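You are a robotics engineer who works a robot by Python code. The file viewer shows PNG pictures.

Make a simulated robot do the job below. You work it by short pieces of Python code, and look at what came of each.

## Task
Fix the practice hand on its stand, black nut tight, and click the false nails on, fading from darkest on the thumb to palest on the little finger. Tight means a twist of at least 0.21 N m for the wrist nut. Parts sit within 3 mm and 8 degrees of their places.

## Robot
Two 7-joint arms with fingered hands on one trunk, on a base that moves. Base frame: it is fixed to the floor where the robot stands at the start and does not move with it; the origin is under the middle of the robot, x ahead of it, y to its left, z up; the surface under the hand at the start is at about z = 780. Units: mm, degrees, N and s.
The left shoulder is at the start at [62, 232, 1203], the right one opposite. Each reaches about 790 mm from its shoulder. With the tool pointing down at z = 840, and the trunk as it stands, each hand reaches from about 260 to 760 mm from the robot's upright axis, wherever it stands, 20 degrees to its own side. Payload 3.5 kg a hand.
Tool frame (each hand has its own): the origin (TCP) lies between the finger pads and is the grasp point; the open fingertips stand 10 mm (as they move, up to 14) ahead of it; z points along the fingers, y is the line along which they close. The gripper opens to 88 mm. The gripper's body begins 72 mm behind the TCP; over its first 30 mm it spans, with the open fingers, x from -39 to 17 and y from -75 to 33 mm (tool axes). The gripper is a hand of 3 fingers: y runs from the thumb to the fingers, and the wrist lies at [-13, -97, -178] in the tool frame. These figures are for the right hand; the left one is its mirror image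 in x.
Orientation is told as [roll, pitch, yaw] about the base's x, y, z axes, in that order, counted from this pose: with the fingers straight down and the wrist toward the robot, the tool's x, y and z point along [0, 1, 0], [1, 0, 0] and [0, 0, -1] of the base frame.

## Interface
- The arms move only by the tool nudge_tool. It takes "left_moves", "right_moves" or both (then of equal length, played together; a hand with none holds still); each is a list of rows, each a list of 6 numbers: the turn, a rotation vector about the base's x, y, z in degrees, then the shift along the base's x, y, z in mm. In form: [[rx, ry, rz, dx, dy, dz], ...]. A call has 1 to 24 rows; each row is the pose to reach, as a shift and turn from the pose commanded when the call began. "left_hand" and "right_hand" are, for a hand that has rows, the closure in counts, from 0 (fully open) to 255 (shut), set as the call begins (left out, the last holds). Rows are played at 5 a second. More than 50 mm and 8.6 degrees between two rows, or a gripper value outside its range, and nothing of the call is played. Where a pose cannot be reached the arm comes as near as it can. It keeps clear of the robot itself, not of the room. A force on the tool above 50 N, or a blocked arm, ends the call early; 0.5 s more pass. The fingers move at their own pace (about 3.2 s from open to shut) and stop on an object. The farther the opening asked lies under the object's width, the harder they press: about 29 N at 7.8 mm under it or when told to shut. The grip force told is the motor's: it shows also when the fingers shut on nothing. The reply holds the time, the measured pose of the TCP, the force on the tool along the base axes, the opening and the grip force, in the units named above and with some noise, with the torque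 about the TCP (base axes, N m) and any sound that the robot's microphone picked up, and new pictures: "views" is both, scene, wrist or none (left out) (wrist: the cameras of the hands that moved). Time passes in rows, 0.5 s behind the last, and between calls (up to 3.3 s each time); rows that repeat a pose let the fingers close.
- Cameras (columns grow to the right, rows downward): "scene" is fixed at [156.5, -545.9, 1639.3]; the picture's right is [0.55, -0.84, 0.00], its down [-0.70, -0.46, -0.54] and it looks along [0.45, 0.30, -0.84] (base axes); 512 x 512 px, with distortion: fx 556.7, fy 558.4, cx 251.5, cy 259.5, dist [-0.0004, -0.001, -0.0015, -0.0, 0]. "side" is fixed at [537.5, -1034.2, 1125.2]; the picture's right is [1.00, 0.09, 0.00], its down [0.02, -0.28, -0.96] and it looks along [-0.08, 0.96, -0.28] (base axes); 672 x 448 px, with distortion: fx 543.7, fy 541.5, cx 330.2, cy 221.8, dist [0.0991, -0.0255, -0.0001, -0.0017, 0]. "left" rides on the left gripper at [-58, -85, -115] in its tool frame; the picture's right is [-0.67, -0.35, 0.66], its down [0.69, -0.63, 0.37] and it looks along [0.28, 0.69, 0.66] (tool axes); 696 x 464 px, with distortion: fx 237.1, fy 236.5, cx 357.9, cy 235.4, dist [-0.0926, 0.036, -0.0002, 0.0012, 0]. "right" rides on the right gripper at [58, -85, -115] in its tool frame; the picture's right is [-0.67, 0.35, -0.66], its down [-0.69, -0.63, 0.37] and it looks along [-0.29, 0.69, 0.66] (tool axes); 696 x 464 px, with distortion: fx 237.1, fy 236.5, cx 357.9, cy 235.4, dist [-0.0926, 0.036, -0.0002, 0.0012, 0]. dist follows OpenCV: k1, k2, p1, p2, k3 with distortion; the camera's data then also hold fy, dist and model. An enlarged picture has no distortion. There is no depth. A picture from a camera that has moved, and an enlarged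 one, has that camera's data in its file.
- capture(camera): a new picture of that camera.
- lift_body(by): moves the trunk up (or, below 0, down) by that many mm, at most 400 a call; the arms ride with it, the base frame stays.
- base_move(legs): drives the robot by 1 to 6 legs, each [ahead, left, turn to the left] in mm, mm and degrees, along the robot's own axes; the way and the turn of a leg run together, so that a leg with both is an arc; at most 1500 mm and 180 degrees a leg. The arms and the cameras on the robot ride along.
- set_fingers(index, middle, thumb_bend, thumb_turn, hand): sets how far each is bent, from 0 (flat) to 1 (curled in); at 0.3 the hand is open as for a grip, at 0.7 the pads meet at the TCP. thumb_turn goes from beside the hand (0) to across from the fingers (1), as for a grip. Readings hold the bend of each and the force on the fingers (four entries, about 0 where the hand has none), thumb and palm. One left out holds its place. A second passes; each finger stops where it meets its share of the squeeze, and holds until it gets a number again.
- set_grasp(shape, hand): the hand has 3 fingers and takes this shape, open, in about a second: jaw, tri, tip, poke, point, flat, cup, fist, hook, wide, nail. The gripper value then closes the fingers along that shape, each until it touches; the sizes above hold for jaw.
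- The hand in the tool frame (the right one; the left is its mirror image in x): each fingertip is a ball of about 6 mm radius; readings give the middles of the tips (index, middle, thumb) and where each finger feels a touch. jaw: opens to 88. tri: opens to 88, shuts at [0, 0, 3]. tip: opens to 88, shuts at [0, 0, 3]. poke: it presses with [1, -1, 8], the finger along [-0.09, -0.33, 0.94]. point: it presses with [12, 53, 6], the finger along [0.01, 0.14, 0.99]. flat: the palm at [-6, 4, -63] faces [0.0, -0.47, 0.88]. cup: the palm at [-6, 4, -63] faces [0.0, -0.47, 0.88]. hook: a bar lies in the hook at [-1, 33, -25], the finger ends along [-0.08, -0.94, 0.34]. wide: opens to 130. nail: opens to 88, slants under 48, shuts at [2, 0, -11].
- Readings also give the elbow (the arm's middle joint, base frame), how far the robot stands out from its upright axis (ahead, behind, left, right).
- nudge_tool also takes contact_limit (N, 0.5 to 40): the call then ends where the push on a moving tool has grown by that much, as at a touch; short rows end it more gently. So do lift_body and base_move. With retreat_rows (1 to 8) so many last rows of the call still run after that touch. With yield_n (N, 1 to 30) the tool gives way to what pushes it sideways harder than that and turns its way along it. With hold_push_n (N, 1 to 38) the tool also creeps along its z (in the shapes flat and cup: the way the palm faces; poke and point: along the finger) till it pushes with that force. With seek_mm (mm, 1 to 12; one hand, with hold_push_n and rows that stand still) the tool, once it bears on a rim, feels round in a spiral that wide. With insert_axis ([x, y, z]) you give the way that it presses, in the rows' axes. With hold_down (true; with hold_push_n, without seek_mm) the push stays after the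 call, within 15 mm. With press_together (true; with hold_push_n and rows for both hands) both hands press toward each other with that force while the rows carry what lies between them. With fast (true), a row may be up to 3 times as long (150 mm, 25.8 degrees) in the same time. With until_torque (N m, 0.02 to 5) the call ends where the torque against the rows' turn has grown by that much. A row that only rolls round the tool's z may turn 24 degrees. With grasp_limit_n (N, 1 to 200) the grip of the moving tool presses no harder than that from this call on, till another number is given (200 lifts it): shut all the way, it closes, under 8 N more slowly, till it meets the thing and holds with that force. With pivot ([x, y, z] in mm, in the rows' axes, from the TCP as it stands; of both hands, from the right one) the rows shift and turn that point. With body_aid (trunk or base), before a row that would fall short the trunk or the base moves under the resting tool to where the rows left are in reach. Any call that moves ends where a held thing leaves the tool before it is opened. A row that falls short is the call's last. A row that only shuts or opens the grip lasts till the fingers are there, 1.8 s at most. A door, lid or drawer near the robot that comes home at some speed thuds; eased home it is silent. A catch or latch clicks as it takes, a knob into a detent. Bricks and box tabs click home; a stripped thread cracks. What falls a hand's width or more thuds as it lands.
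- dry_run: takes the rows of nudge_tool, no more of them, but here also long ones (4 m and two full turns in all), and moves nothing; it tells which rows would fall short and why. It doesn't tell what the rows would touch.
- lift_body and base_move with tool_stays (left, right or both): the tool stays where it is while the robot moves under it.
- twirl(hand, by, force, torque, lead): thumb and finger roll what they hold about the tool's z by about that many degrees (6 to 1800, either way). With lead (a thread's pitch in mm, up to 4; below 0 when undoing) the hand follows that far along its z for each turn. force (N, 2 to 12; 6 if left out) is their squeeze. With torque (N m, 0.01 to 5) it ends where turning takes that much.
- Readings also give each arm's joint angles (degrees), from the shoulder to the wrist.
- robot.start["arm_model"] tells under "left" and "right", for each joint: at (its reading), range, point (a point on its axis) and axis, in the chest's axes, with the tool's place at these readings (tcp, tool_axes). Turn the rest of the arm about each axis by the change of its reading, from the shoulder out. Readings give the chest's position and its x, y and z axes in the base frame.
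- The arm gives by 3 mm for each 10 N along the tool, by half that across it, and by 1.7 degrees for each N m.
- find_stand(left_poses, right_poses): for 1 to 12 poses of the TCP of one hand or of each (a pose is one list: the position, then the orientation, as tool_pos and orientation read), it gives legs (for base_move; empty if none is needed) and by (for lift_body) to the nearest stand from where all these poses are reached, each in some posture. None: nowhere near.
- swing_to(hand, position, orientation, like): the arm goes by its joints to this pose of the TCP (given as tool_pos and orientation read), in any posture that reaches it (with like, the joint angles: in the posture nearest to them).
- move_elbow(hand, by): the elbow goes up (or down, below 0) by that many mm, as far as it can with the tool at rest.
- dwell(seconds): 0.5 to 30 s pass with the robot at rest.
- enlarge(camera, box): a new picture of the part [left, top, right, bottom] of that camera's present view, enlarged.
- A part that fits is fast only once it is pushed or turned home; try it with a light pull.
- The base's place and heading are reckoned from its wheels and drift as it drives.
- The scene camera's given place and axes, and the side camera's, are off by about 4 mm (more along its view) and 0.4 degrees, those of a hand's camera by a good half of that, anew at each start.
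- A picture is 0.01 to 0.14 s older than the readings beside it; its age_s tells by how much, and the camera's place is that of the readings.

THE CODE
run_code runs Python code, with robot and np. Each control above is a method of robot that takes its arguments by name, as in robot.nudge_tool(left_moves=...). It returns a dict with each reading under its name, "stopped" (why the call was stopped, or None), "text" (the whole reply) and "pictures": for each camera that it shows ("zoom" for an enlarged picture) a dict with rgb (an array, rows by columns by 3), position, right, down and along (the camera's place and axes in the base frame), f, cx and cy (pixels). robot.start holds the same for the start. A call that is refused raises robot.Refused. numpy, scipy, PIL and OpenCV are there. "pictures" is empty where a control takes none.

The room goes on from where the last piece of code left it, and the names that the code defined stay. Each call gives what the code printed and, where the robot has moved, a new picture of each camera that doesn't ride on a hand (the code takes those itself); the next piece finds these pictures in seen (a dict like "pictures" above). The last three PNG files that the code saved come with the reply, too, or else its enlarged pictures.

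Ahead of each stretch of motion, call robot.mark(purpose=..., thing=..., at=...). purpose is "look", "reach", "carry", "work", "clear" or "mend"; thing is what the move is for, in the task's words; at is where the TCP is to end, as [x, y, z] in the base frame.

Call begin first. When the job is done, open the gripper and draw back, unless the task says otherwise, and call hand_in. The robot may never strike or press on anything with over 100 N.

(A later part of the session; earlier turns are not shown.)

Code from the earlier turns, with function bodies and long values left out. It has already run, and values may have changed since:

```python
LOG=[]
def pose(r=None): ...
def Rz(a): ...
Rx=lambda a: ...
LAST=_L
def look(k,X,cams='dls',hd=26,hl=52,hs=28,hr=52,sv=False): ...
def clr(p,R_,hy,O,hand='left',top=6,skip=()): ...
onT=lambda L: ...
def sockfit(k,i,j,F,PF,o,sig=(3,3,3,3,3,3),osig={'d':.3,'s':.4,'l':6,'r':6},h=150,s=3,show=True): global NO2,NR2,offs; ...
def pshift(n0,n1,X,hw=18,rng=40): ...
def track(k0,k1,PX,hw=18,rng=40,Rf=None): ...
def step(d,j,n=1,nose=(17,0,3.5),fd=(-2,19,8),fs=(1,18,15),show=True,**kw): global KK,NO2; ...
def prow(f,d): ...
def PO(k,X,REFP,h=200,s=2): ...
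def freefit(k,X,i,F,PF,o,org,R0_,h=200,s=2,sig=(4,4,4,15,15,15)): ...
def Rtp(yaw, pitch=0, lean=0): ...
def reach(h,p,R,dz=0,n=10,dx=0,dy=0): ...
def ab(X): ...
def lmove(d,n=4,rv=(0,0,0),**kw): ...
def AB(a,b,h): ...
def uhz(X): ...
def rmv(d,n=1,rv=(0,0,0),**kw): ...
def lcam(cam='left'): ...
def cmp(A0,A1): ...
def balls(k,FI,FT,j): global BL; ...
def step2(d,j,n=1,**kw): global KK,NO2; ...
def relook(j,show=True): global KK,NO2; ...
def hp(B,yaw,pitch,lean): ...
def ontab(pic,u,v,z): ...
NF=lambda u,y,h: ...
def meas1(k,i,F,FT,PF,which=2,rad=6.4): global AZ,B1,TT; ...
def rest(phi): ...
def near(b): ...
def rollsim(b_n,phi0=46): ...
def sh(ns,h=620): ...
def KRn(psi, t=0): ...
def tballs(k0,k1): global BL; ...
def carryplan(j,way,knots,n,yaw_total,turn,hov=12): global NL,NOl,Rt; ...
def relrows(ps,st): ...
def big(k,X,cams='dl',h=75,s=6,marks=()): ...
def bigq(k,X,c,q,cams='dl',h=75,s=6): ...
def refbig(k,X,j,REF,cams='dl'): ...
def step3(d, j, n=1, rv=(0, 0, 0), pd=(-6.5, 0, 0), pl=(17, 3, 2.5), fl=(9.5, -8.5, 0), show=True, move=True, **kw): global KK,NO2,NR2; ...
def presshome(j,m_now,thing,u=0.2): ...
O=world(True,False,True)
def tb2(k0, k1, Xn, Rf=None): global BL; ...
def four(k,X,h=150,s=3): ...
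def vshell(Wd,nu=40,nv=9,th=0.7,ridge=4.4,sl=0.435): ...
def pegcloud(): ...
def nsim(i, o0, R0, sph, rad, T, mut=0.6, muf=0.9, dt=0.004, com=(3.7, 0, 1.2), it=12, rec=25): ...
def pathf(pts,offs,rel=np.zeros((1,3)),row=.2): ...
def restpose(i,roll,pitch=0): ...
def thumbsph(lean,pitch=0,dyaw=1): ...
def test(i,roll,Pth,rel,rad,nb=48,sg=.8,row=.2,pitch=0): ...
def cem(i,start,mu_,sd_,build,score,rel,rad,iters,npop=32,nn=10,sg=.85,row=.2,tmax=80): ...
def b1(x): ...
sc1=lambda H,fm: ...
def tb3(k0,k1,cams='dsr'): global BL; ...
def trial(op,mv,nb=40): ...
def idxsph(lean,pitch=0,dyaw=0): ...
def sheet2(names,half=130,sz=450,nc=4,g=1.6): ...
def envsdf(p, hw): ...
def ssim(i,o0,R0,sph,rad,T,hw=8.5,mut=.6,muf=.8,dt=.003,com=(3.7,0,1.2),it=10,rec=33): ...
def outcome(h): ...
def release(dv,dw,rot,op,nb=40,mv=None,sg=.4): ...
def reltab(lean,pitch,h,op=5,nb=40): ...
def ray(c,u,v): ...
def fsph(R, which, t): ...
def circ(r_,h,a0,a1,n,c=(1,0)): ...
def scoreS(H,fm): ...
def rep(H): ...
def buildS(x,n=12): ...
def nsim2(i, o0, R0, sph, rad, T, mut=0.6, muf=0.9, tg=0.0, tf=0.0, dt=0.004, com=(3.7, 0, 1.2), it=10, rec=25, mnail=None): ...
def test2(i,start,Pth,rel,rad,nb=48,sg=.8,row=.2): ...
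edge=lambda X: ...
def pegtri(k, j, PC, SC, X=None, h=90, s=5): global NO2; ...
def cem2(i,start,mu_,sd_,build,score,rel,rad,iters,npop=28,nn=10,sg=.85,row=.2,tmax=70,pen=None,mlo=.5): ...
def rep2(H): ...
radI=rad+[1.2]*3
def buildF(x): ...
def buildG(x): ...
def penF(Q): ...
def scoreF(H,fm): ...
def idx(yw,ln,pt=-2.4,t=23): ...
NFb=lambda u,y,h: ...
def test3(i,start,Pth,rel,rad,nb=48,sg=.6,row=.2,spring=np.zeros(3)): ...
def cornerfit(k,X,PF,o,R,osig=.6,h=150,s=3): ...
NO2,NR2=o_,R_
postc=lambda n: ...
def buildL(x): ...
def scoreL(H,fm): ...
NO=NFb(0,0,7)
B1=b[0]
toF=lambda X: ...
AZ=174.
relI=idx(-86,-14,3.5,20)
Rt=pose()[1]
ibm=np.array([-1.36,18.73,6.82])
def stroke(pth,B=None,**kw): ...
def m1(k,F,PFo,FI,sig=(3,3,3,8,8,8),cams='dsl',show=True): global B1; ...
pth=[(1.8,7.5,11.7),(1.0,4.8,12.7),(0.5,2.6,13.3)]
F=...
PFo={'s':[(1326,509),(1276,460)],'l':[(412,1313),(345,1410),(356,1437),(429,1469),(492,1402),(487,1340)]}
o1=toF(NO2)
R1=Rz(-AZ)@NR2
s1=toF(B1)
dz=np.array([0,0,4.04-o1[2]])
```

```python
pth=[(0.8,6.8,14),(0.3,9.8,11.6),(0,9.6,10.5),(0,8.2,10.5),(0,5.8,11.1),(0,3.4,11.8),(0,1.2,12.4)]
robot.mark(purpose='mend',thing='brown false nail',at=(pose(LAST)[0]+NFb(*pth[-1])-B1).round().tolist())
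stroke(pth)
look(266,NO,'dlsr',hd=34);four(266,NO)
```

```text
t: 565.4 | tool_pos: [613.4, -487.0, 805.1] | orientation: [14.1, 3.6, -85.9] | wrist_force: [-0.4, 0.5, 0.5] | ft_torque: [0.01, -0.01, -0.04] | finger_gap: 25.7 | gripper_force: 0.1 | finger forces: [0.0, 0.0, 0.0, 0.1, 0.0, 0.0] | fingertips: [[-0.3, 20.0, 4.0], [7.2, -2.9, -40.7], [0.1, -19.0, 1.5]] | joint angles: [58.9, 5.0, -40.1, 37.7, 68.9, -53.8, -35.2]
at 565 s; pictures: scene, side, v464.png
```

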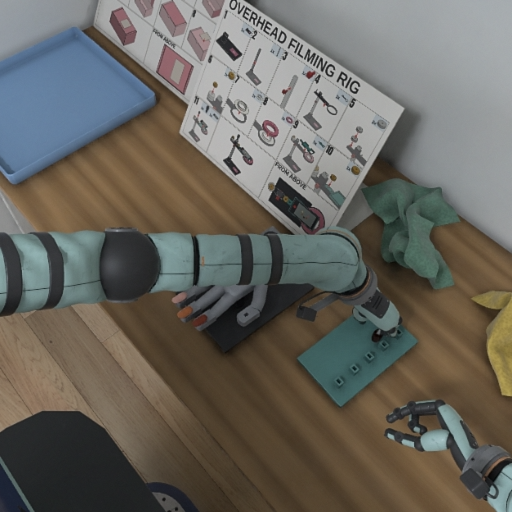

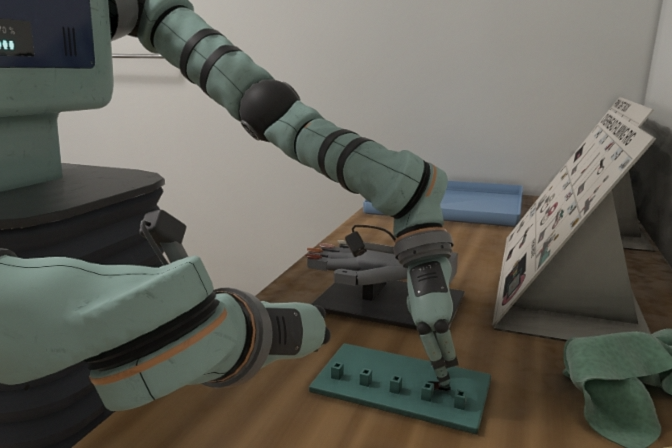

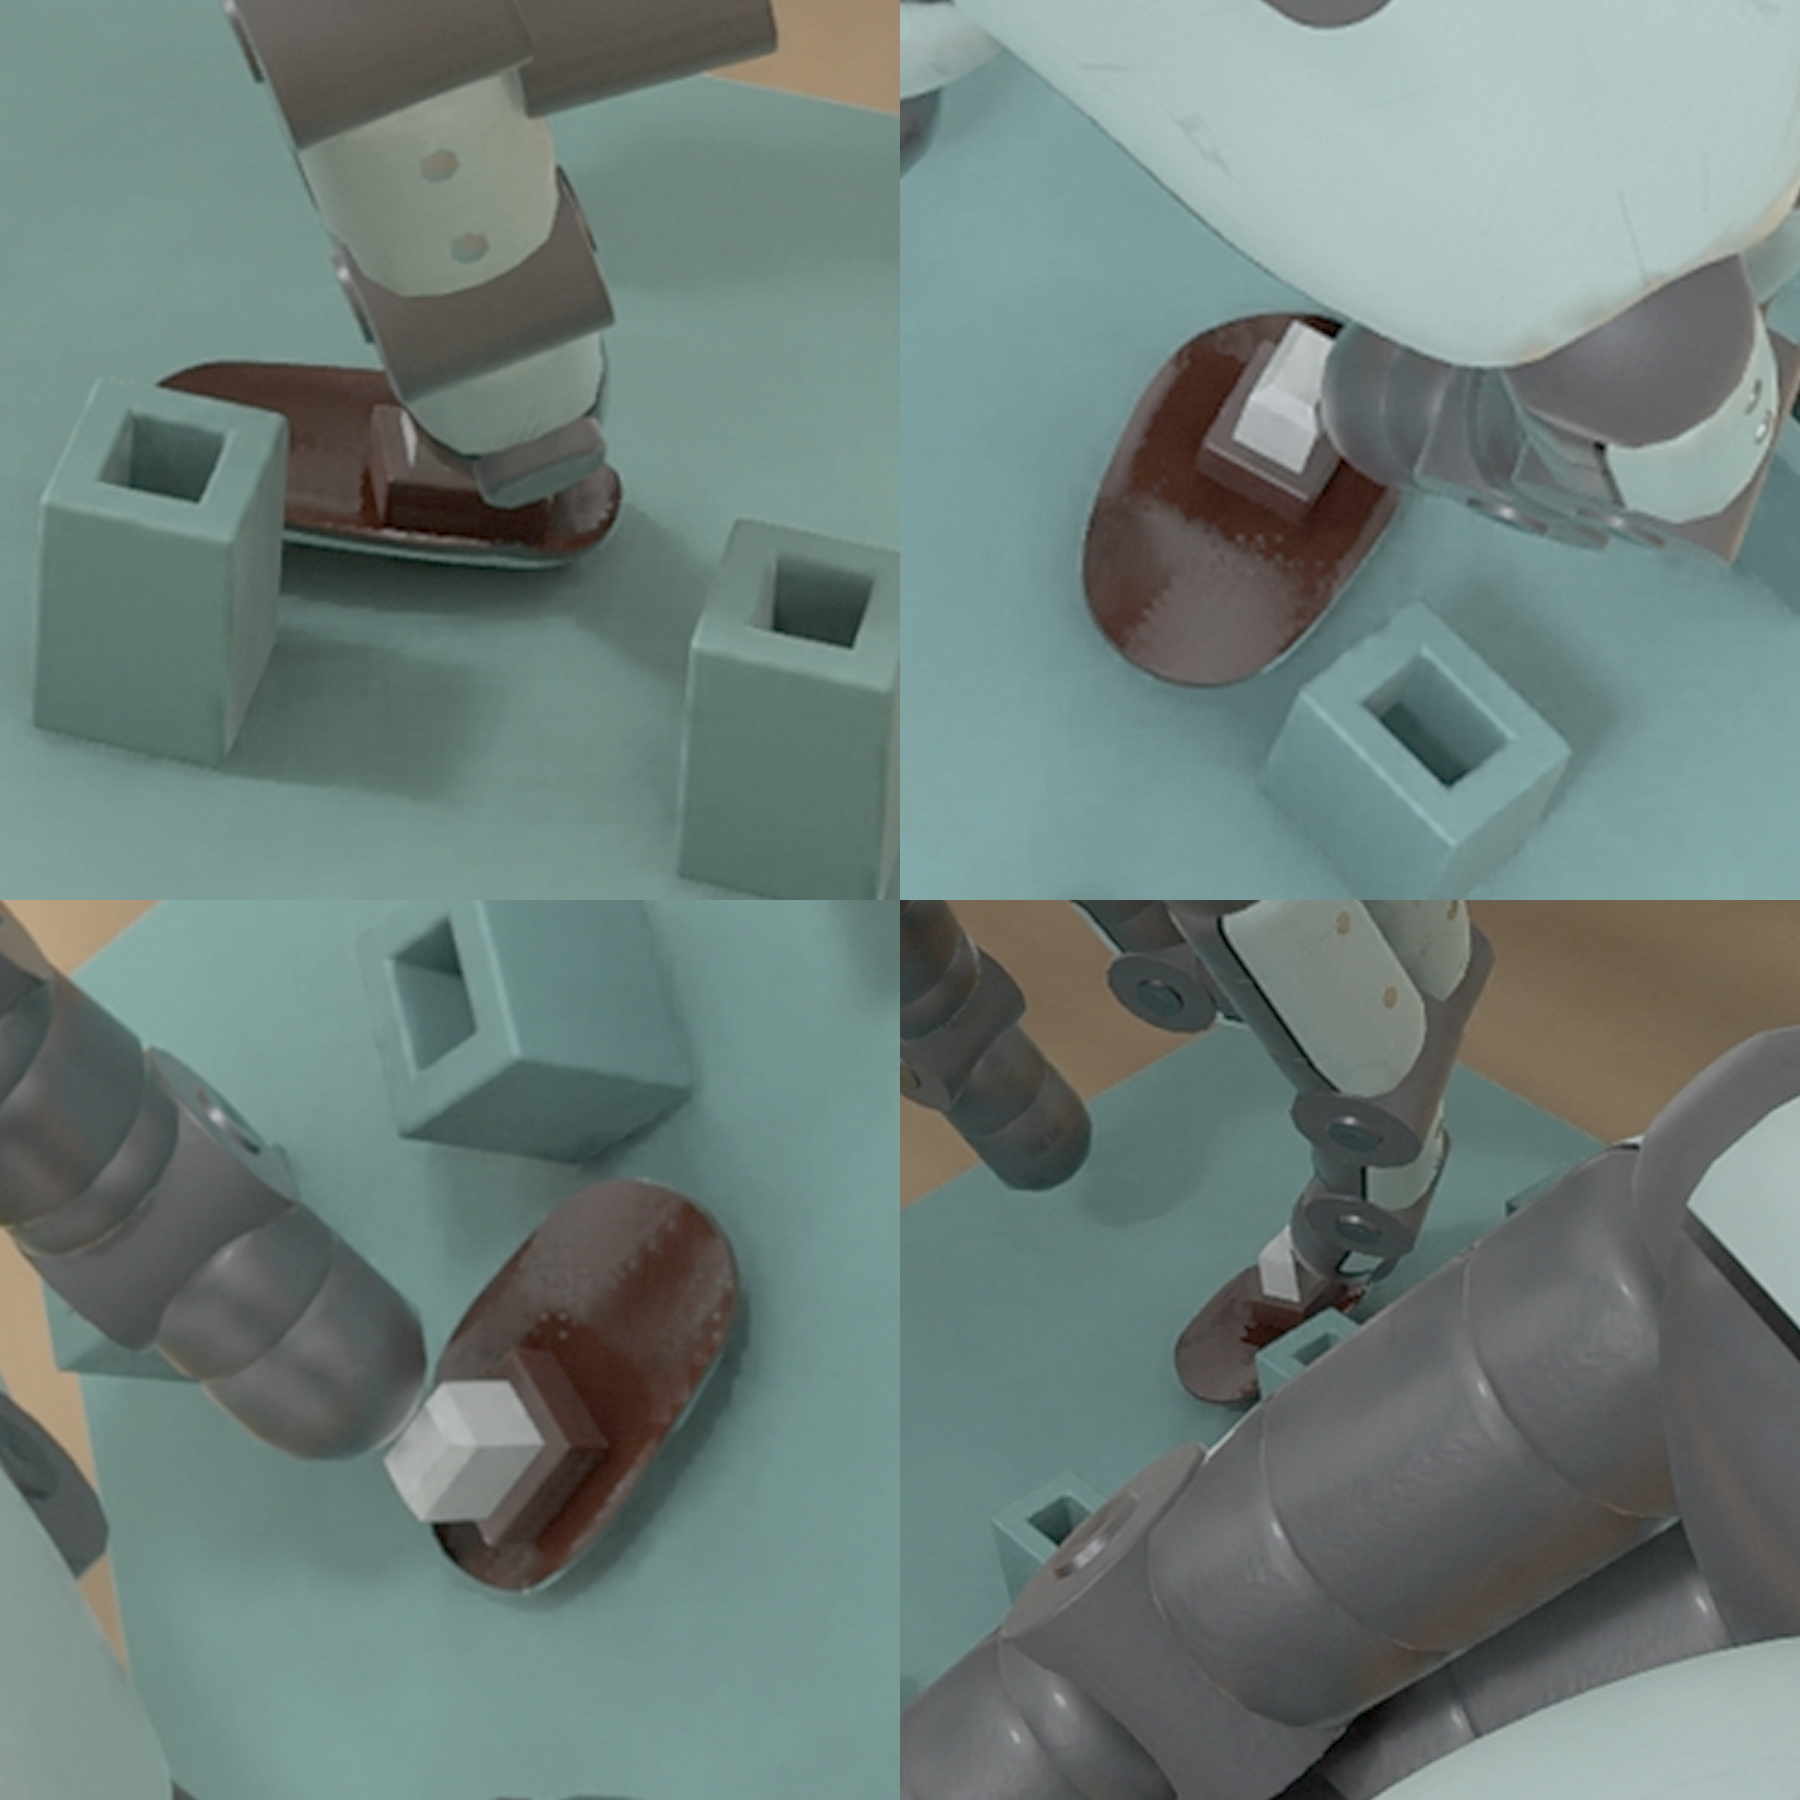

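```python
NR2=Rz(176)@Rx(182);NO2=NFb(0,-4,4.4)
F={'d':[(185,369),(230,360),(320,364),(622,495),(608,535),(570,560)],
's':[(1270,313),(1195,334),(1150,385),(1105,480),(1083,570),(1097,635),(1145,675),(1205,686),(1265,670),(1320,620),(1380,535)],
'l':[(640,1179),(700,1207),(738,1280),(725,1360),(650,1480),(580,1560),(520,1592),(465,1574),(435,1535),(450,1340),(520,1243),(575,1195)]}
PFo={'s':[(1297,321),(1250,401),(1233,438),(1300,473)],'l':[(440,1382),(511,1381),(544,1441),(482,1519),(420,1521),(385,1461)]}
m1(266,F,PFo,{'s':[(1318,400),(1325,360),(1345,330),(1330,445),(1365,478)],'l':[(420,1325),(426,1370),(400,1432),(335,1459),(280,1448)],'d':[(420,445),(450,468),(608,385)]},sig=(3,3,3,15,8,8),show=True)
```

```text
nail [-0.52  0.86 -0.04  0.13  3.58 -4.05] peg tip [-0.89  0.9  -6.03] cost 31.2 {'d266_n': [2.6, 0.7], 's266_n': [2.7, 1.0], 'l266_n': [-2.6, 7.7]}
nail in left tool [-3.03 13.24 13.88] [-171.8     5.24  -26.68]
nail in right tool [-54.07 189.11  66.84] [-66.77  79.48  89.9 ]
ball [-1.86  1.47 13.33] (np.float64(5.78), np.float64(0.27)) nail [-0.49 -4.88  4.41] [-177.87   -3.71    5.93] in tool [-0.54 19.17  4.9 ] ball in nail [-0.13 -6.79 -8.7 ]
at 566 s; pictures: v465.png
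```

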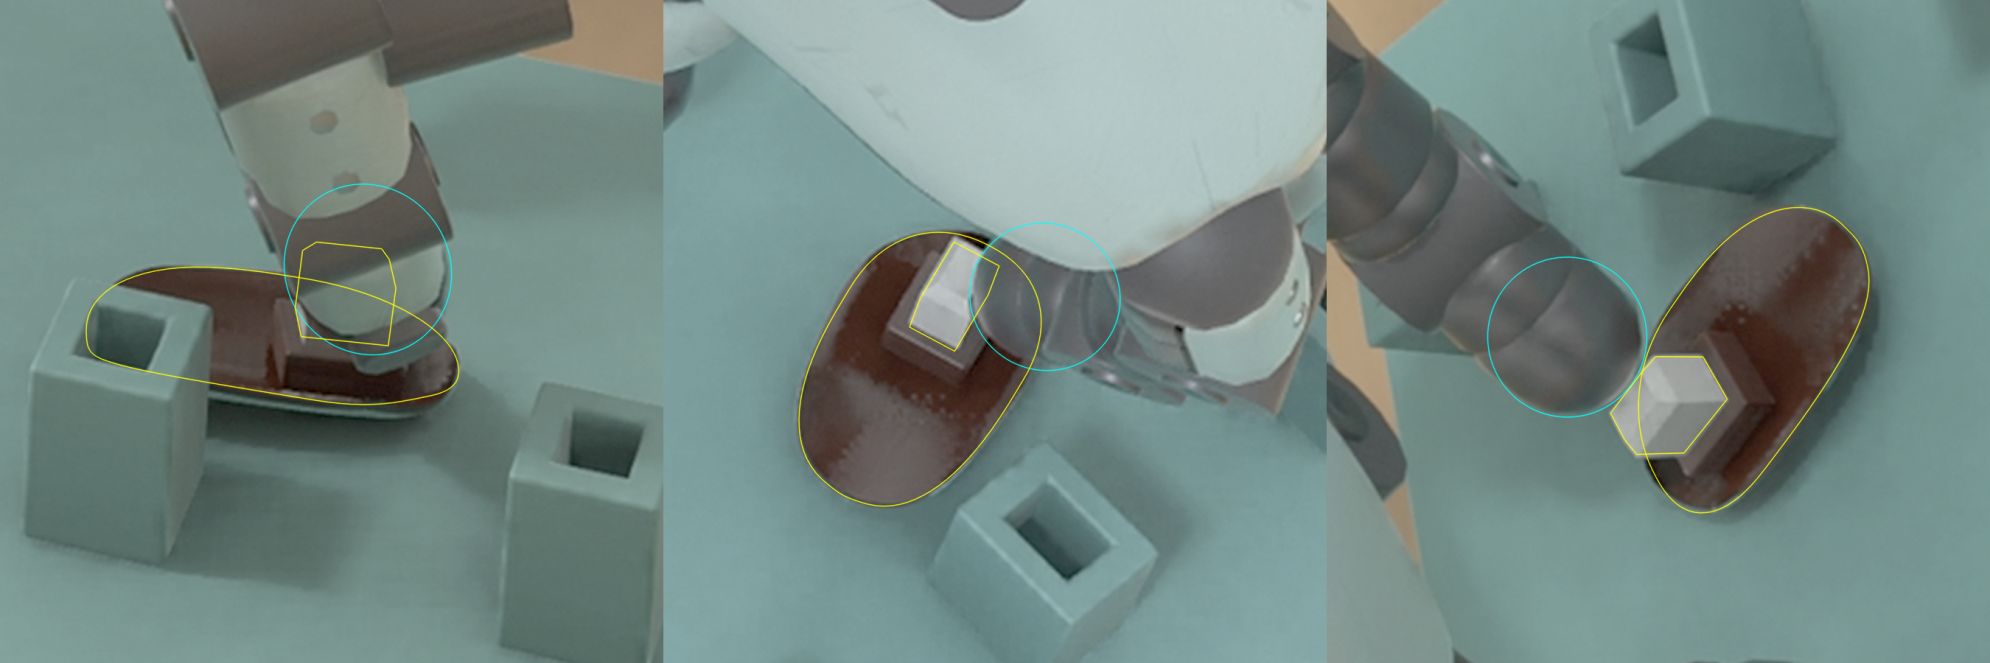

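```python
CB=np.array([-1.2,1.3,12.5])
def strokeC(pth,purpose='mend',**kw):
    global CB
    robot.mark(purpose=purpose,thing='brown false nail',at=(pose(LAST)[0]+NFb(*pth[-1])-NFb(*CB)).round().tolist())
    r=stroke(pth,B=NFb(*CB),**kw);CB=np.array(pth[-1],float);p,R=pose();print('by readings',toF(p+R@ibm));return r
ibm=np.array([-.95,18.65,6.0])
strokeC([(-.8,-.5,12.6),(-.4,-2.2,12.8),(-.2,-3.6,12.9)])
look(267,NO,'dlsr',hd=34);four(267,NO)
```

```text
t: 566.4 | tool_pos: [611.6, -482.6, 808.9] | orientation: [14.1, 3.4, -85.9] | wrist_force: [1.3, 0.4, -0.2] | ft_torque: [0.04, -0.02, 0.05] | finger_gap: 25.7 | gripper_force: 0.0 | finger forces: [0.0, 0.0, 0.0, 0.0, 0.1, 0.0] | fingertips: [[-0.3, 20.0, 4.0], [7.2, -2.9, -40.7], [0.1, -19.0, 1.5]] | joint angles: [57.7, 6.2, -40.4, 40.9, 68.3, -54.9, -33.4]
by readings [ 0.43 -1.82 14.95]
at 566 s; pictures: scene, side, v466.png
```

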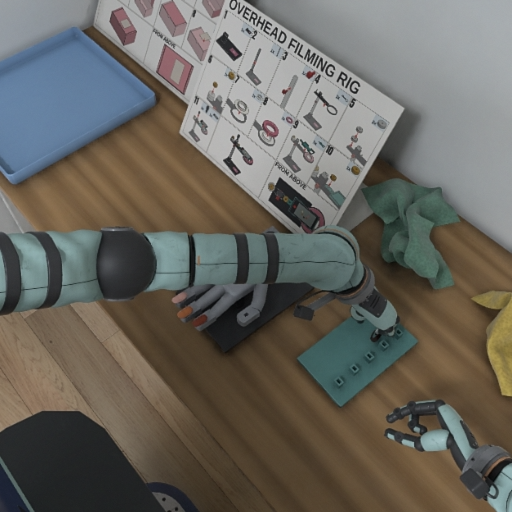

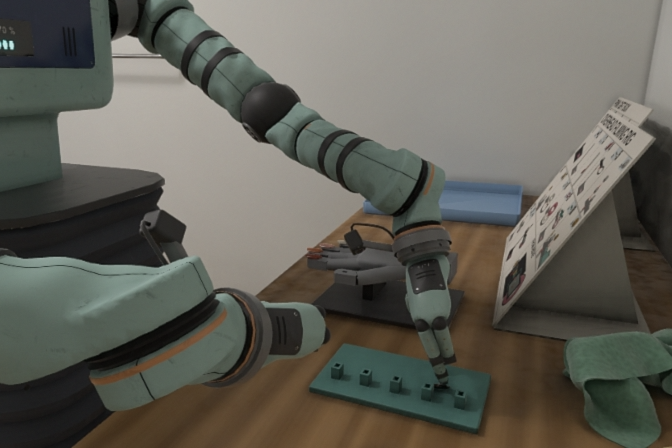

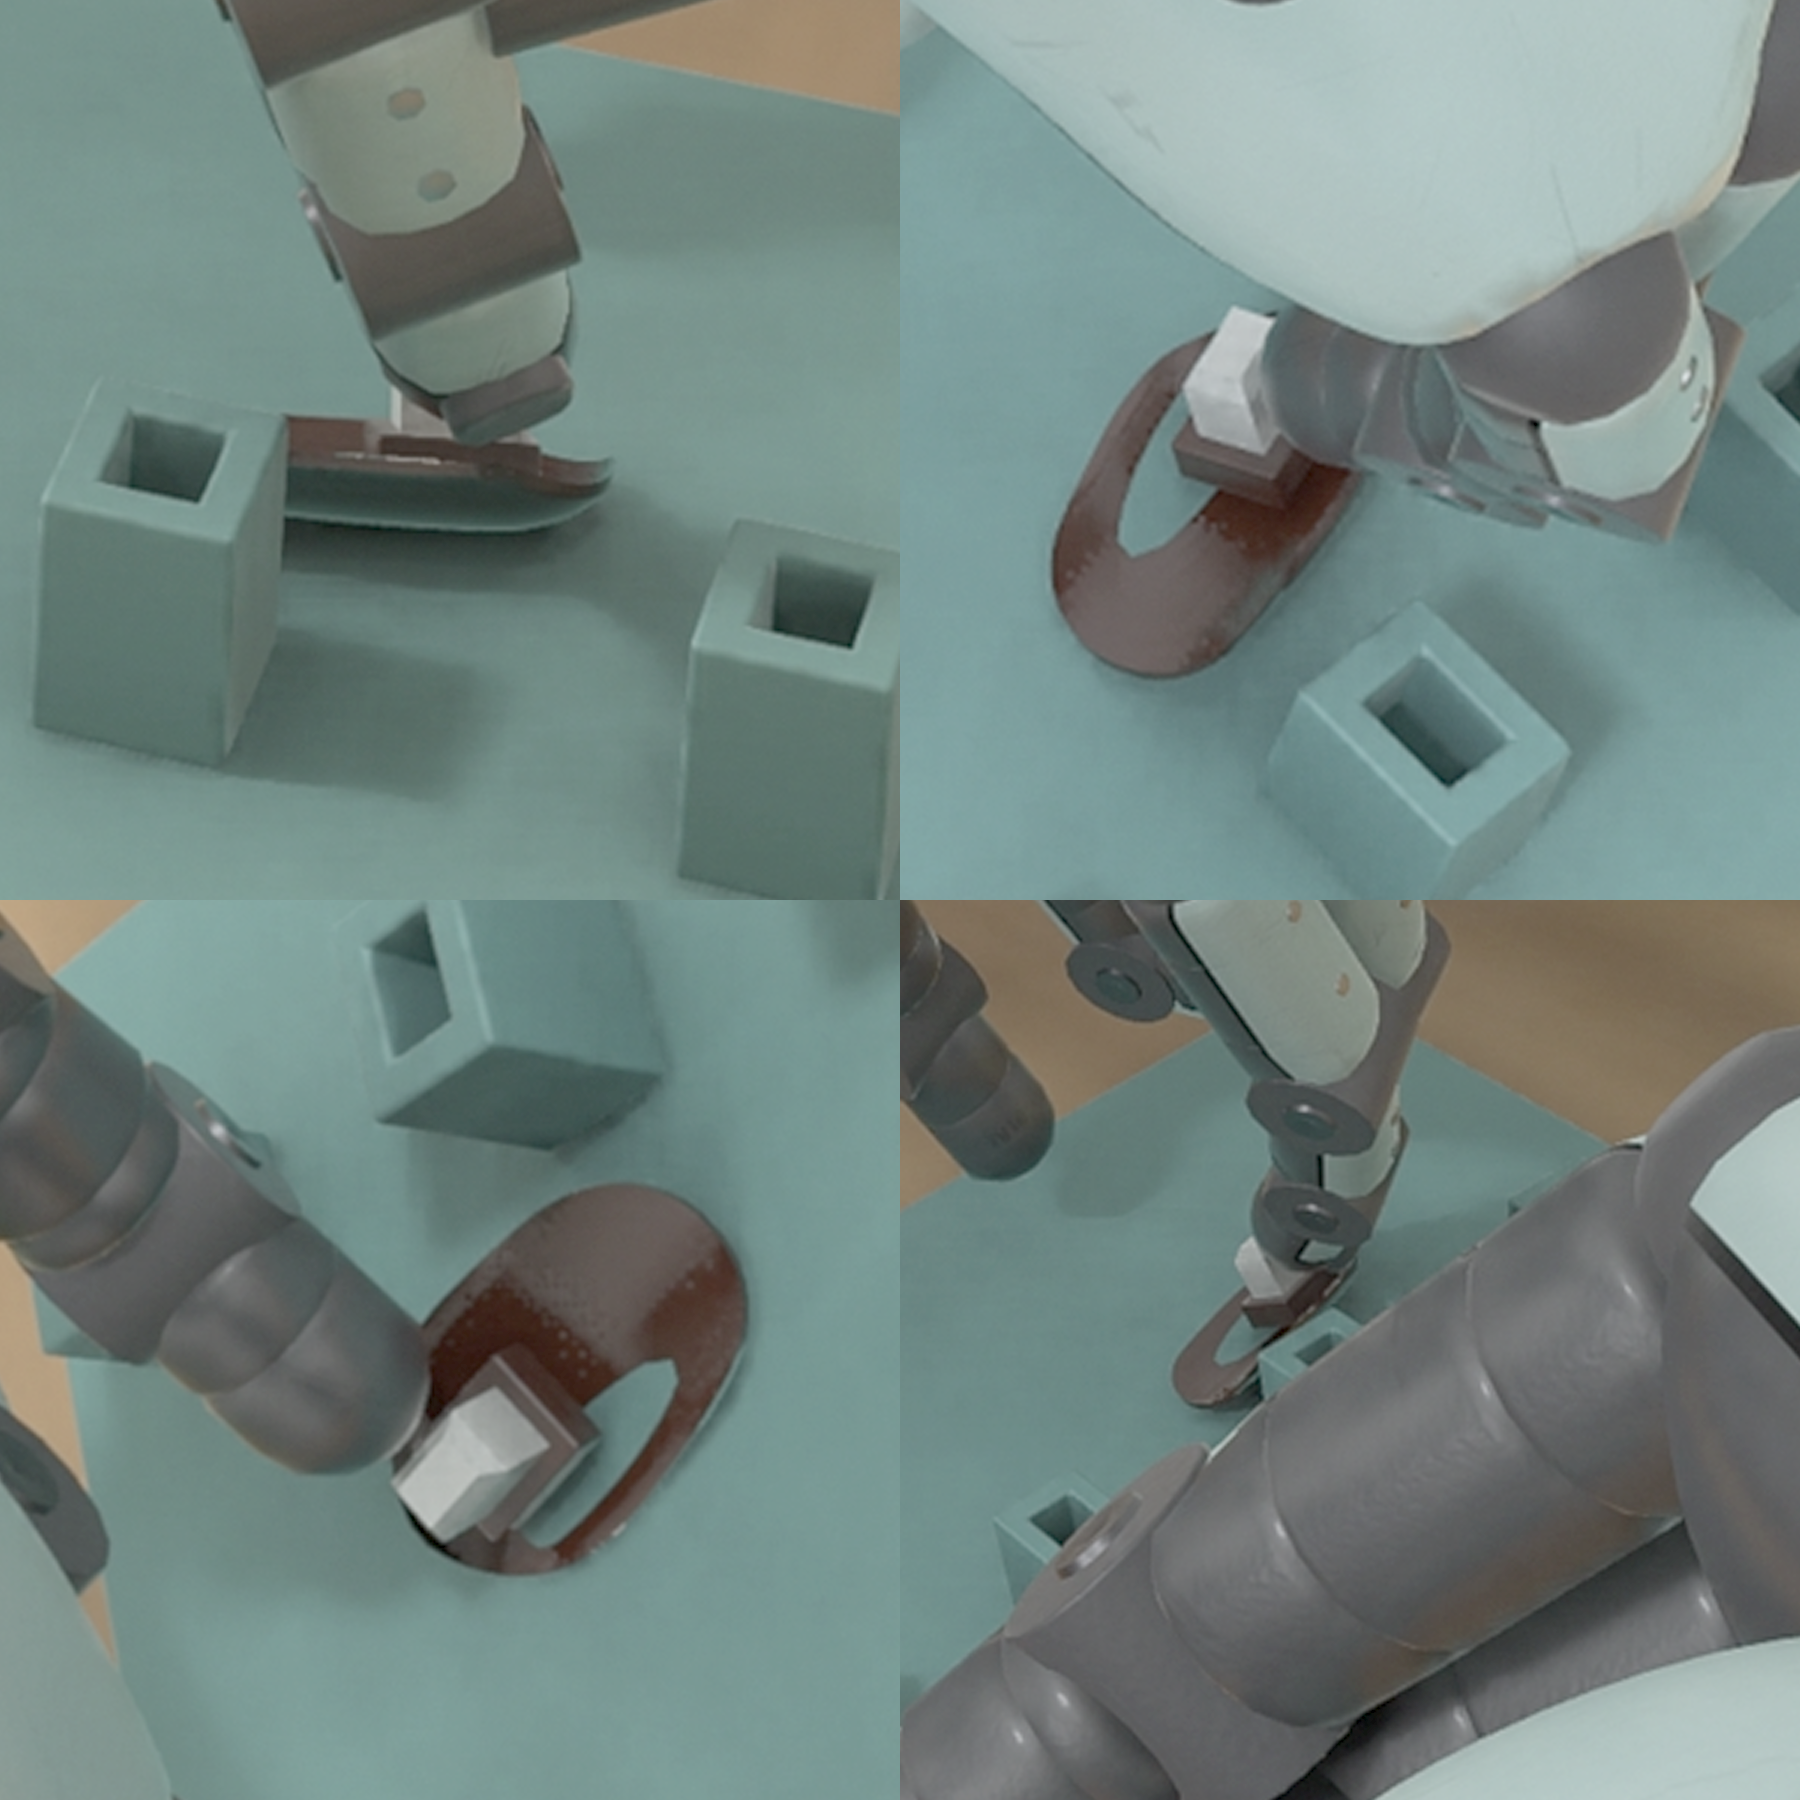

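```python
NR2=Rz(179)@Rx(203);NO2=NFb(0,-6.6,4.1)
F={'d':[(612,460),(607,490)],
's':[(1190,343),(1140,382),(1095,455),(1057,530),(1053,590),(1085,650),(1150,678),(1205,668),(1260,615),(1330,530)],
'l':[(625,1183),(700,1213),(743,1280),(742,1350),(700,1435),(610,1540),(530,1576),(460,1565),(412,1530),(440,1305),(520,1225),(570,1193)]}
PFo={'s':[(1232,307),(1183,386),(1196,434),(1264,453)],'l':[(495,1385),(550,1441),(441,1541),(393,1489),(398,1470)]}
m1(267,F,PFo,{'s':[(1258,375),(1265,340),(1285,310),(1270,420),(1305,453)],'l':[(420,1335),(430,1385),(400,1448),(335,1474),(280,1462)],'d':[(385,382),(415,406),(576,325)]},sig=(3,3,3,15,8,8),show=True)
for r in LOG[-7:]: print(r['left_tool_pos'],r['chest position'],r['left_joint angles'],r['right_tool_pos'])
print(pose()[0])
```

```text
nail [-0.29  0.3  -0.09  1.7  -1.44  0.21] peg tip [-0.14  0.48 -6.08] cost 17.9 {'d267_n': [2.7, 0.5], 's267_n': [2.1, 1.4], 'l267_n': [-11.3, -0.9]}
nail in left tool [-2.15 14.42 17.21] [-150.23    1.78  -17.87]
nail in right tool [-53.11 189.87  68.77] [-47.78  90.15  72.92]
ball [-0.6  -2.22 13.84] (np.float64(5.66), np.float64(0.37)) nail [-0.27 -6.93  4.06] [-155.29    1.41    5.36] in tool [-0.17 18.5   7.35] ball in nail [-0.13 -8.38 -6.9 ]
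[616.4, -471.4, 805.1] [29.5, -320.0, 1221.8] [41.8, 12.6, -44.6, 62.9, 31.9, -30.3, -34.9] [450.4, -582.0, 887.1]
[616.9, -466.8, 801.9] [29.6, -320.3, 1221.8] [41.5, 13.4, -44.9, 63.2, 32.4, -29.7, -35.3] [450.4, -582.2, 887.1]
[611.9, -497.2, 807.4] [29.8, -320.6, 1221.8] [60.4, 3.4, -40.3, 34.8, 69.2, -52.7, -35.9] [450.4, -582.4, 887.0]
[607.8, -495.6, 804.7] [30.2, -320.7, 1222.3] [59.0, 4.1, -40.8, 37.4, 68.1, -53.1, -34.2] [450.3, -582.5, 887.0]
[609.5, -489.4, 807.4] [31.5, -320.7, 1223.8] [58.4, 5.2, -40.6, 39.3, 68.3, -54.2, -33.6] [450.3, -582.2, 887.1]
[613.4, -487.0, 805.1] [31.5, -320.8, 1223.8] [58.9, 5.0, -40.1, 37.7, 68.9, -53.8, -35.2] [450.4, -582.2, 887.1]
[611.6, -482.6, 808.9] [31.5, -320.9, 1223.8] [57.7, 6.2, -40.4, 40.9, 68.3, -54.9, -33.4] [450.4, -582.4, 887.1]
[ 610.85 -483.74  807.42]
at 566 s; pictures: v467.png
```

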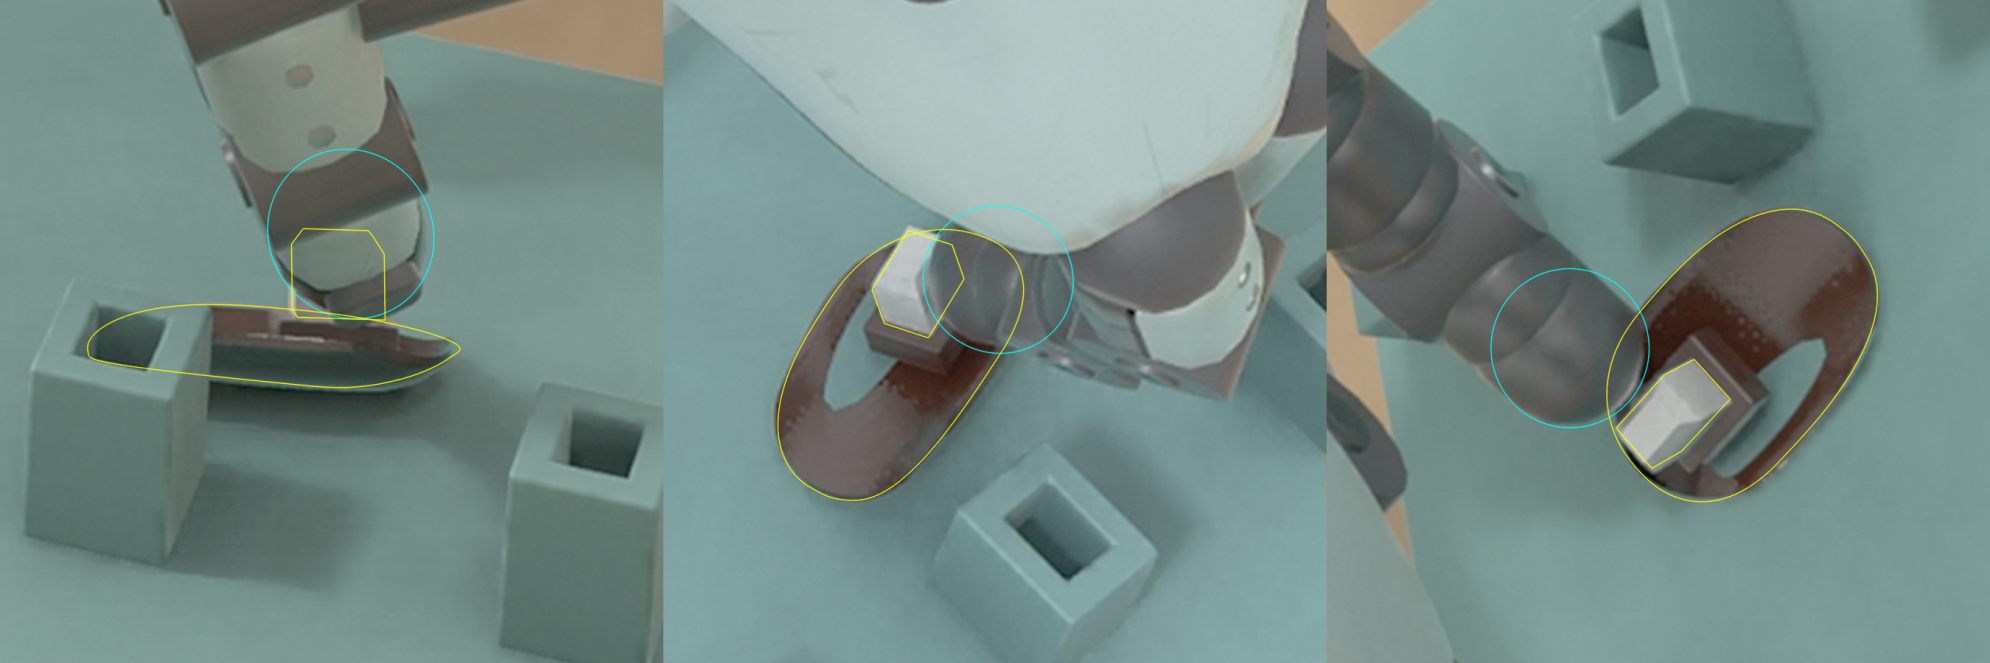

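```python
CBw=NFb(-1.2,-2.6,13.1);AZ=179.4;NOb=np.r_[NO2[:2],785.27];CB=toF(CBw);print(CB)
pth=[(0,8,15),(1,13,14.3),(1.8,15.3,11.3),(2,15.2,9.0)]
print(clr(NFb(*pth[-1])-Rt@[0,19.8,5.5],Rt,19.8,O,skip=('brown',)))
strokeC(pth);NO=NFb(2,-2,7)
look(268,NO,'dlsr',hd=34);four(268,NO)
```

```text
[-0.52  4.4  13.1 ]
[(2.0, 'i0', 'post3'), (2.1, 'inail', 'tray'), (2.3, 'ij', 'post3'), (3.4, 'i0', 'tray'), (4.3, 'tnail', 'tray'), (4.3, 'i1', 'post3')]
t: 567.4 | tool_pos: [609.8, -492.6, 802.8] | orientation: [14.1, 3.6, -85.9] | wrist_force: [-0.9, -0.6, 0.2] | ft_torque: [0.02, 0.01, -0.04] | finger_gap: 25.7 | gripper_force: 0.0 | finger forces: [0.1, 0.0, 0.0, 0.1, 0.0, 0.0] | fingertips: [[-0.3, 20.0, 4.0], [7.2, -2.9, -40.7], [0.1, -19.0, 1.5]] | joint angles: [59.2, 3.8, -40.2, 36.0, 68.5, -52.7, -35.8]
by readings [ 2.43 13.13  8.8 ]
at 567 s; pictures: scene, side, v468.png
```

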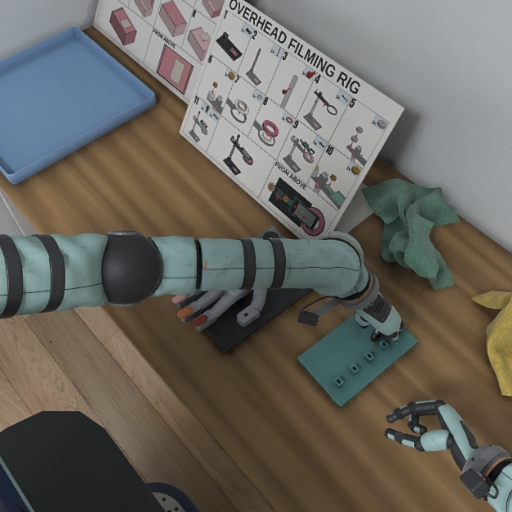

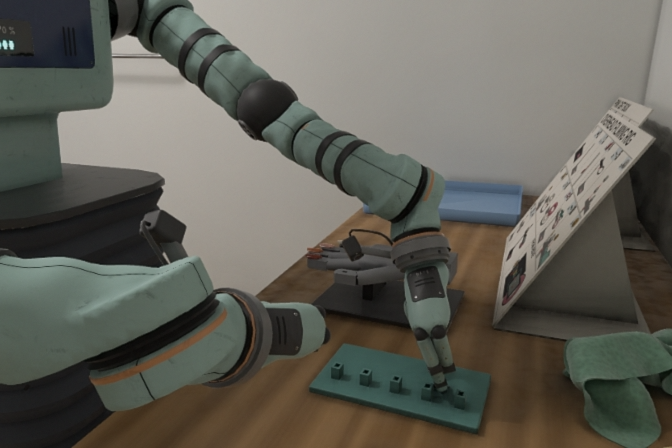

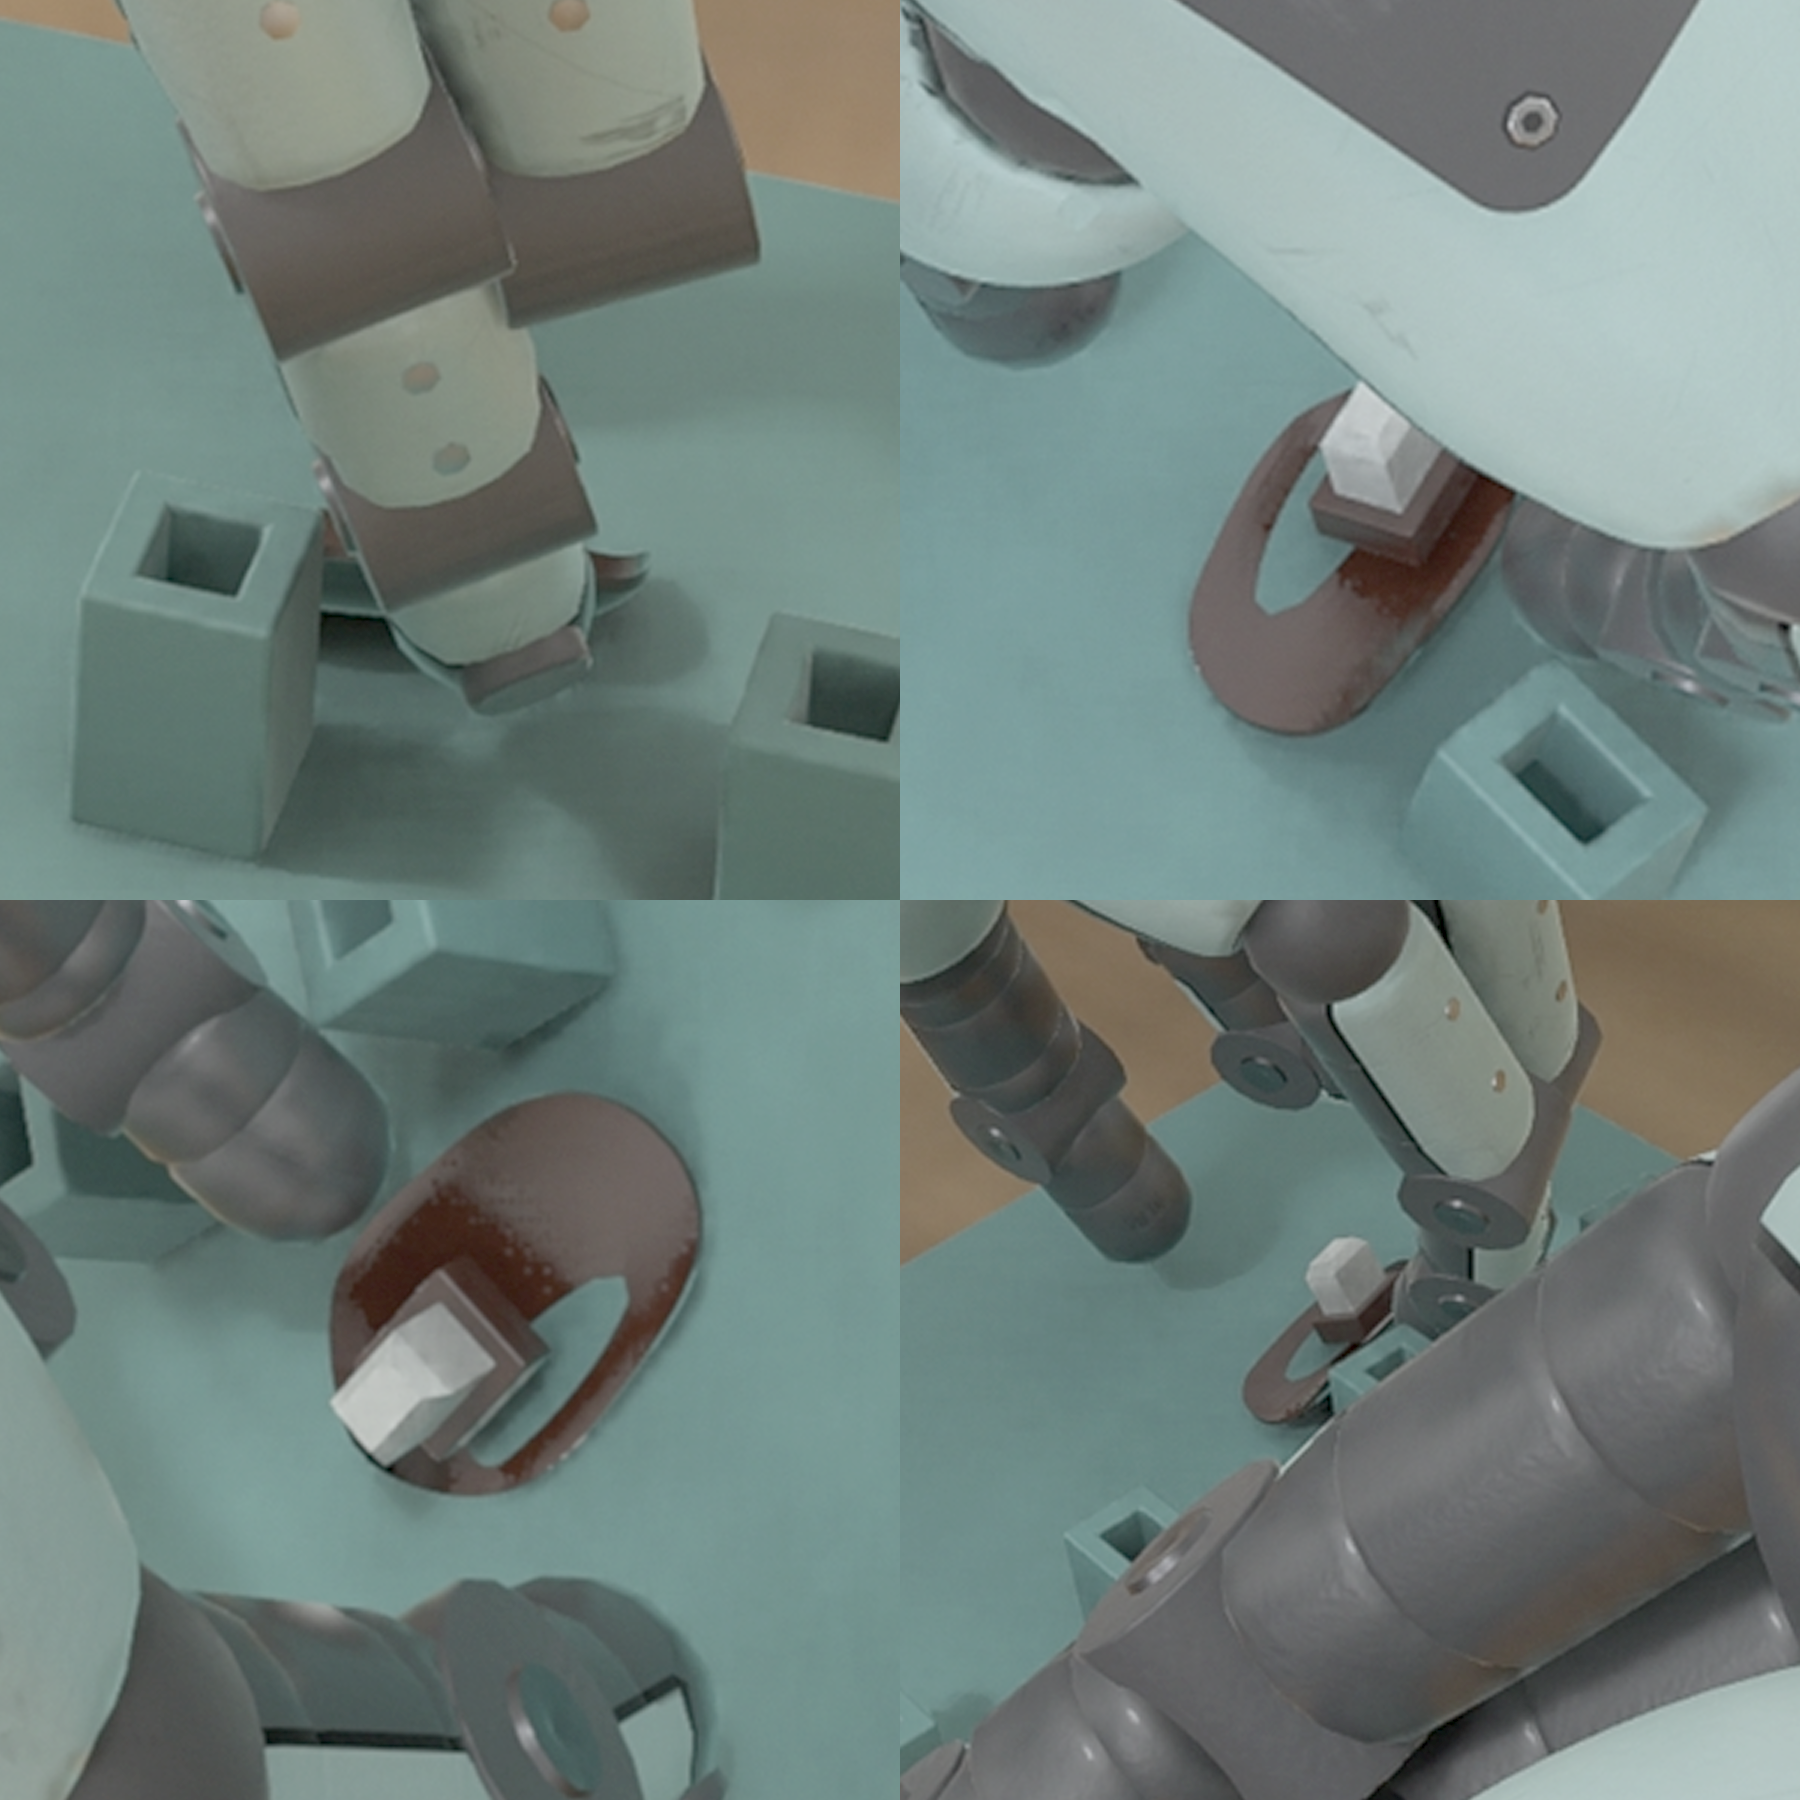

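```python
F={'d':[(650,555),(644,585)],
's':[(1325,403),(1277,442),(1232,515),(1194,590),(1190,650),(1222,709),(1287,737),(1342,727),(1397,675),(1467,590)],
'l':[(570,1092),(645,1120),(695,1190),(700,1260),(655,1350),(570,1455),(480,1496),(410,1485),(332,1300),(380,1212),(460,1135),(520,1102)]}
PFo={'s':[(1320,446),(1333,493),(1401,513),(1441,451)],'l':[(439,1302),(497,1361),(384,1466),(332,1408),(338,1390)]}
m1(268,F,PFo,{'s':[(1499,570),(1505,530),(1510,612),(1545,648)],'l':[(380,1105),(391,1150),(365,1210),(300,1241),(245,1230)],'d':[(402,652),(435,678),(595,595)]},sig=(3,3,3,15,8,8),show=True)
print(pose()[0])
```

```text
nail [ 0.09  0.06 -0.   -0.79  1.19 -0.2 ] peg tip [-0.04 -0.02 -6.  ] cost 18.9 {'d268_n': [3.0, 0.3], 's268_n': [2.3, 2.0], 'l268_n': [-6.6, 6.9]}
nail in left tool [ 0.99  6.02 12.22] [-150.84    2.17  -19.6 ]
nail in right tool [-53.15 189.78  68.78] [-49.31  90.57  73.2 ]
ball [ 2.11 13.84  9.13] (np.float64(5.72), np.float64(0.32)) nail [ 0.08 -0.06  4.04] [-156.08    0.24   -0.36] in tool [-0.61 19.36  5.69] ball in nail [  1.92 -14.79   0.98]
[ 609.49 -491.83  801.26]
at 567 s; pictures: v469.png
```

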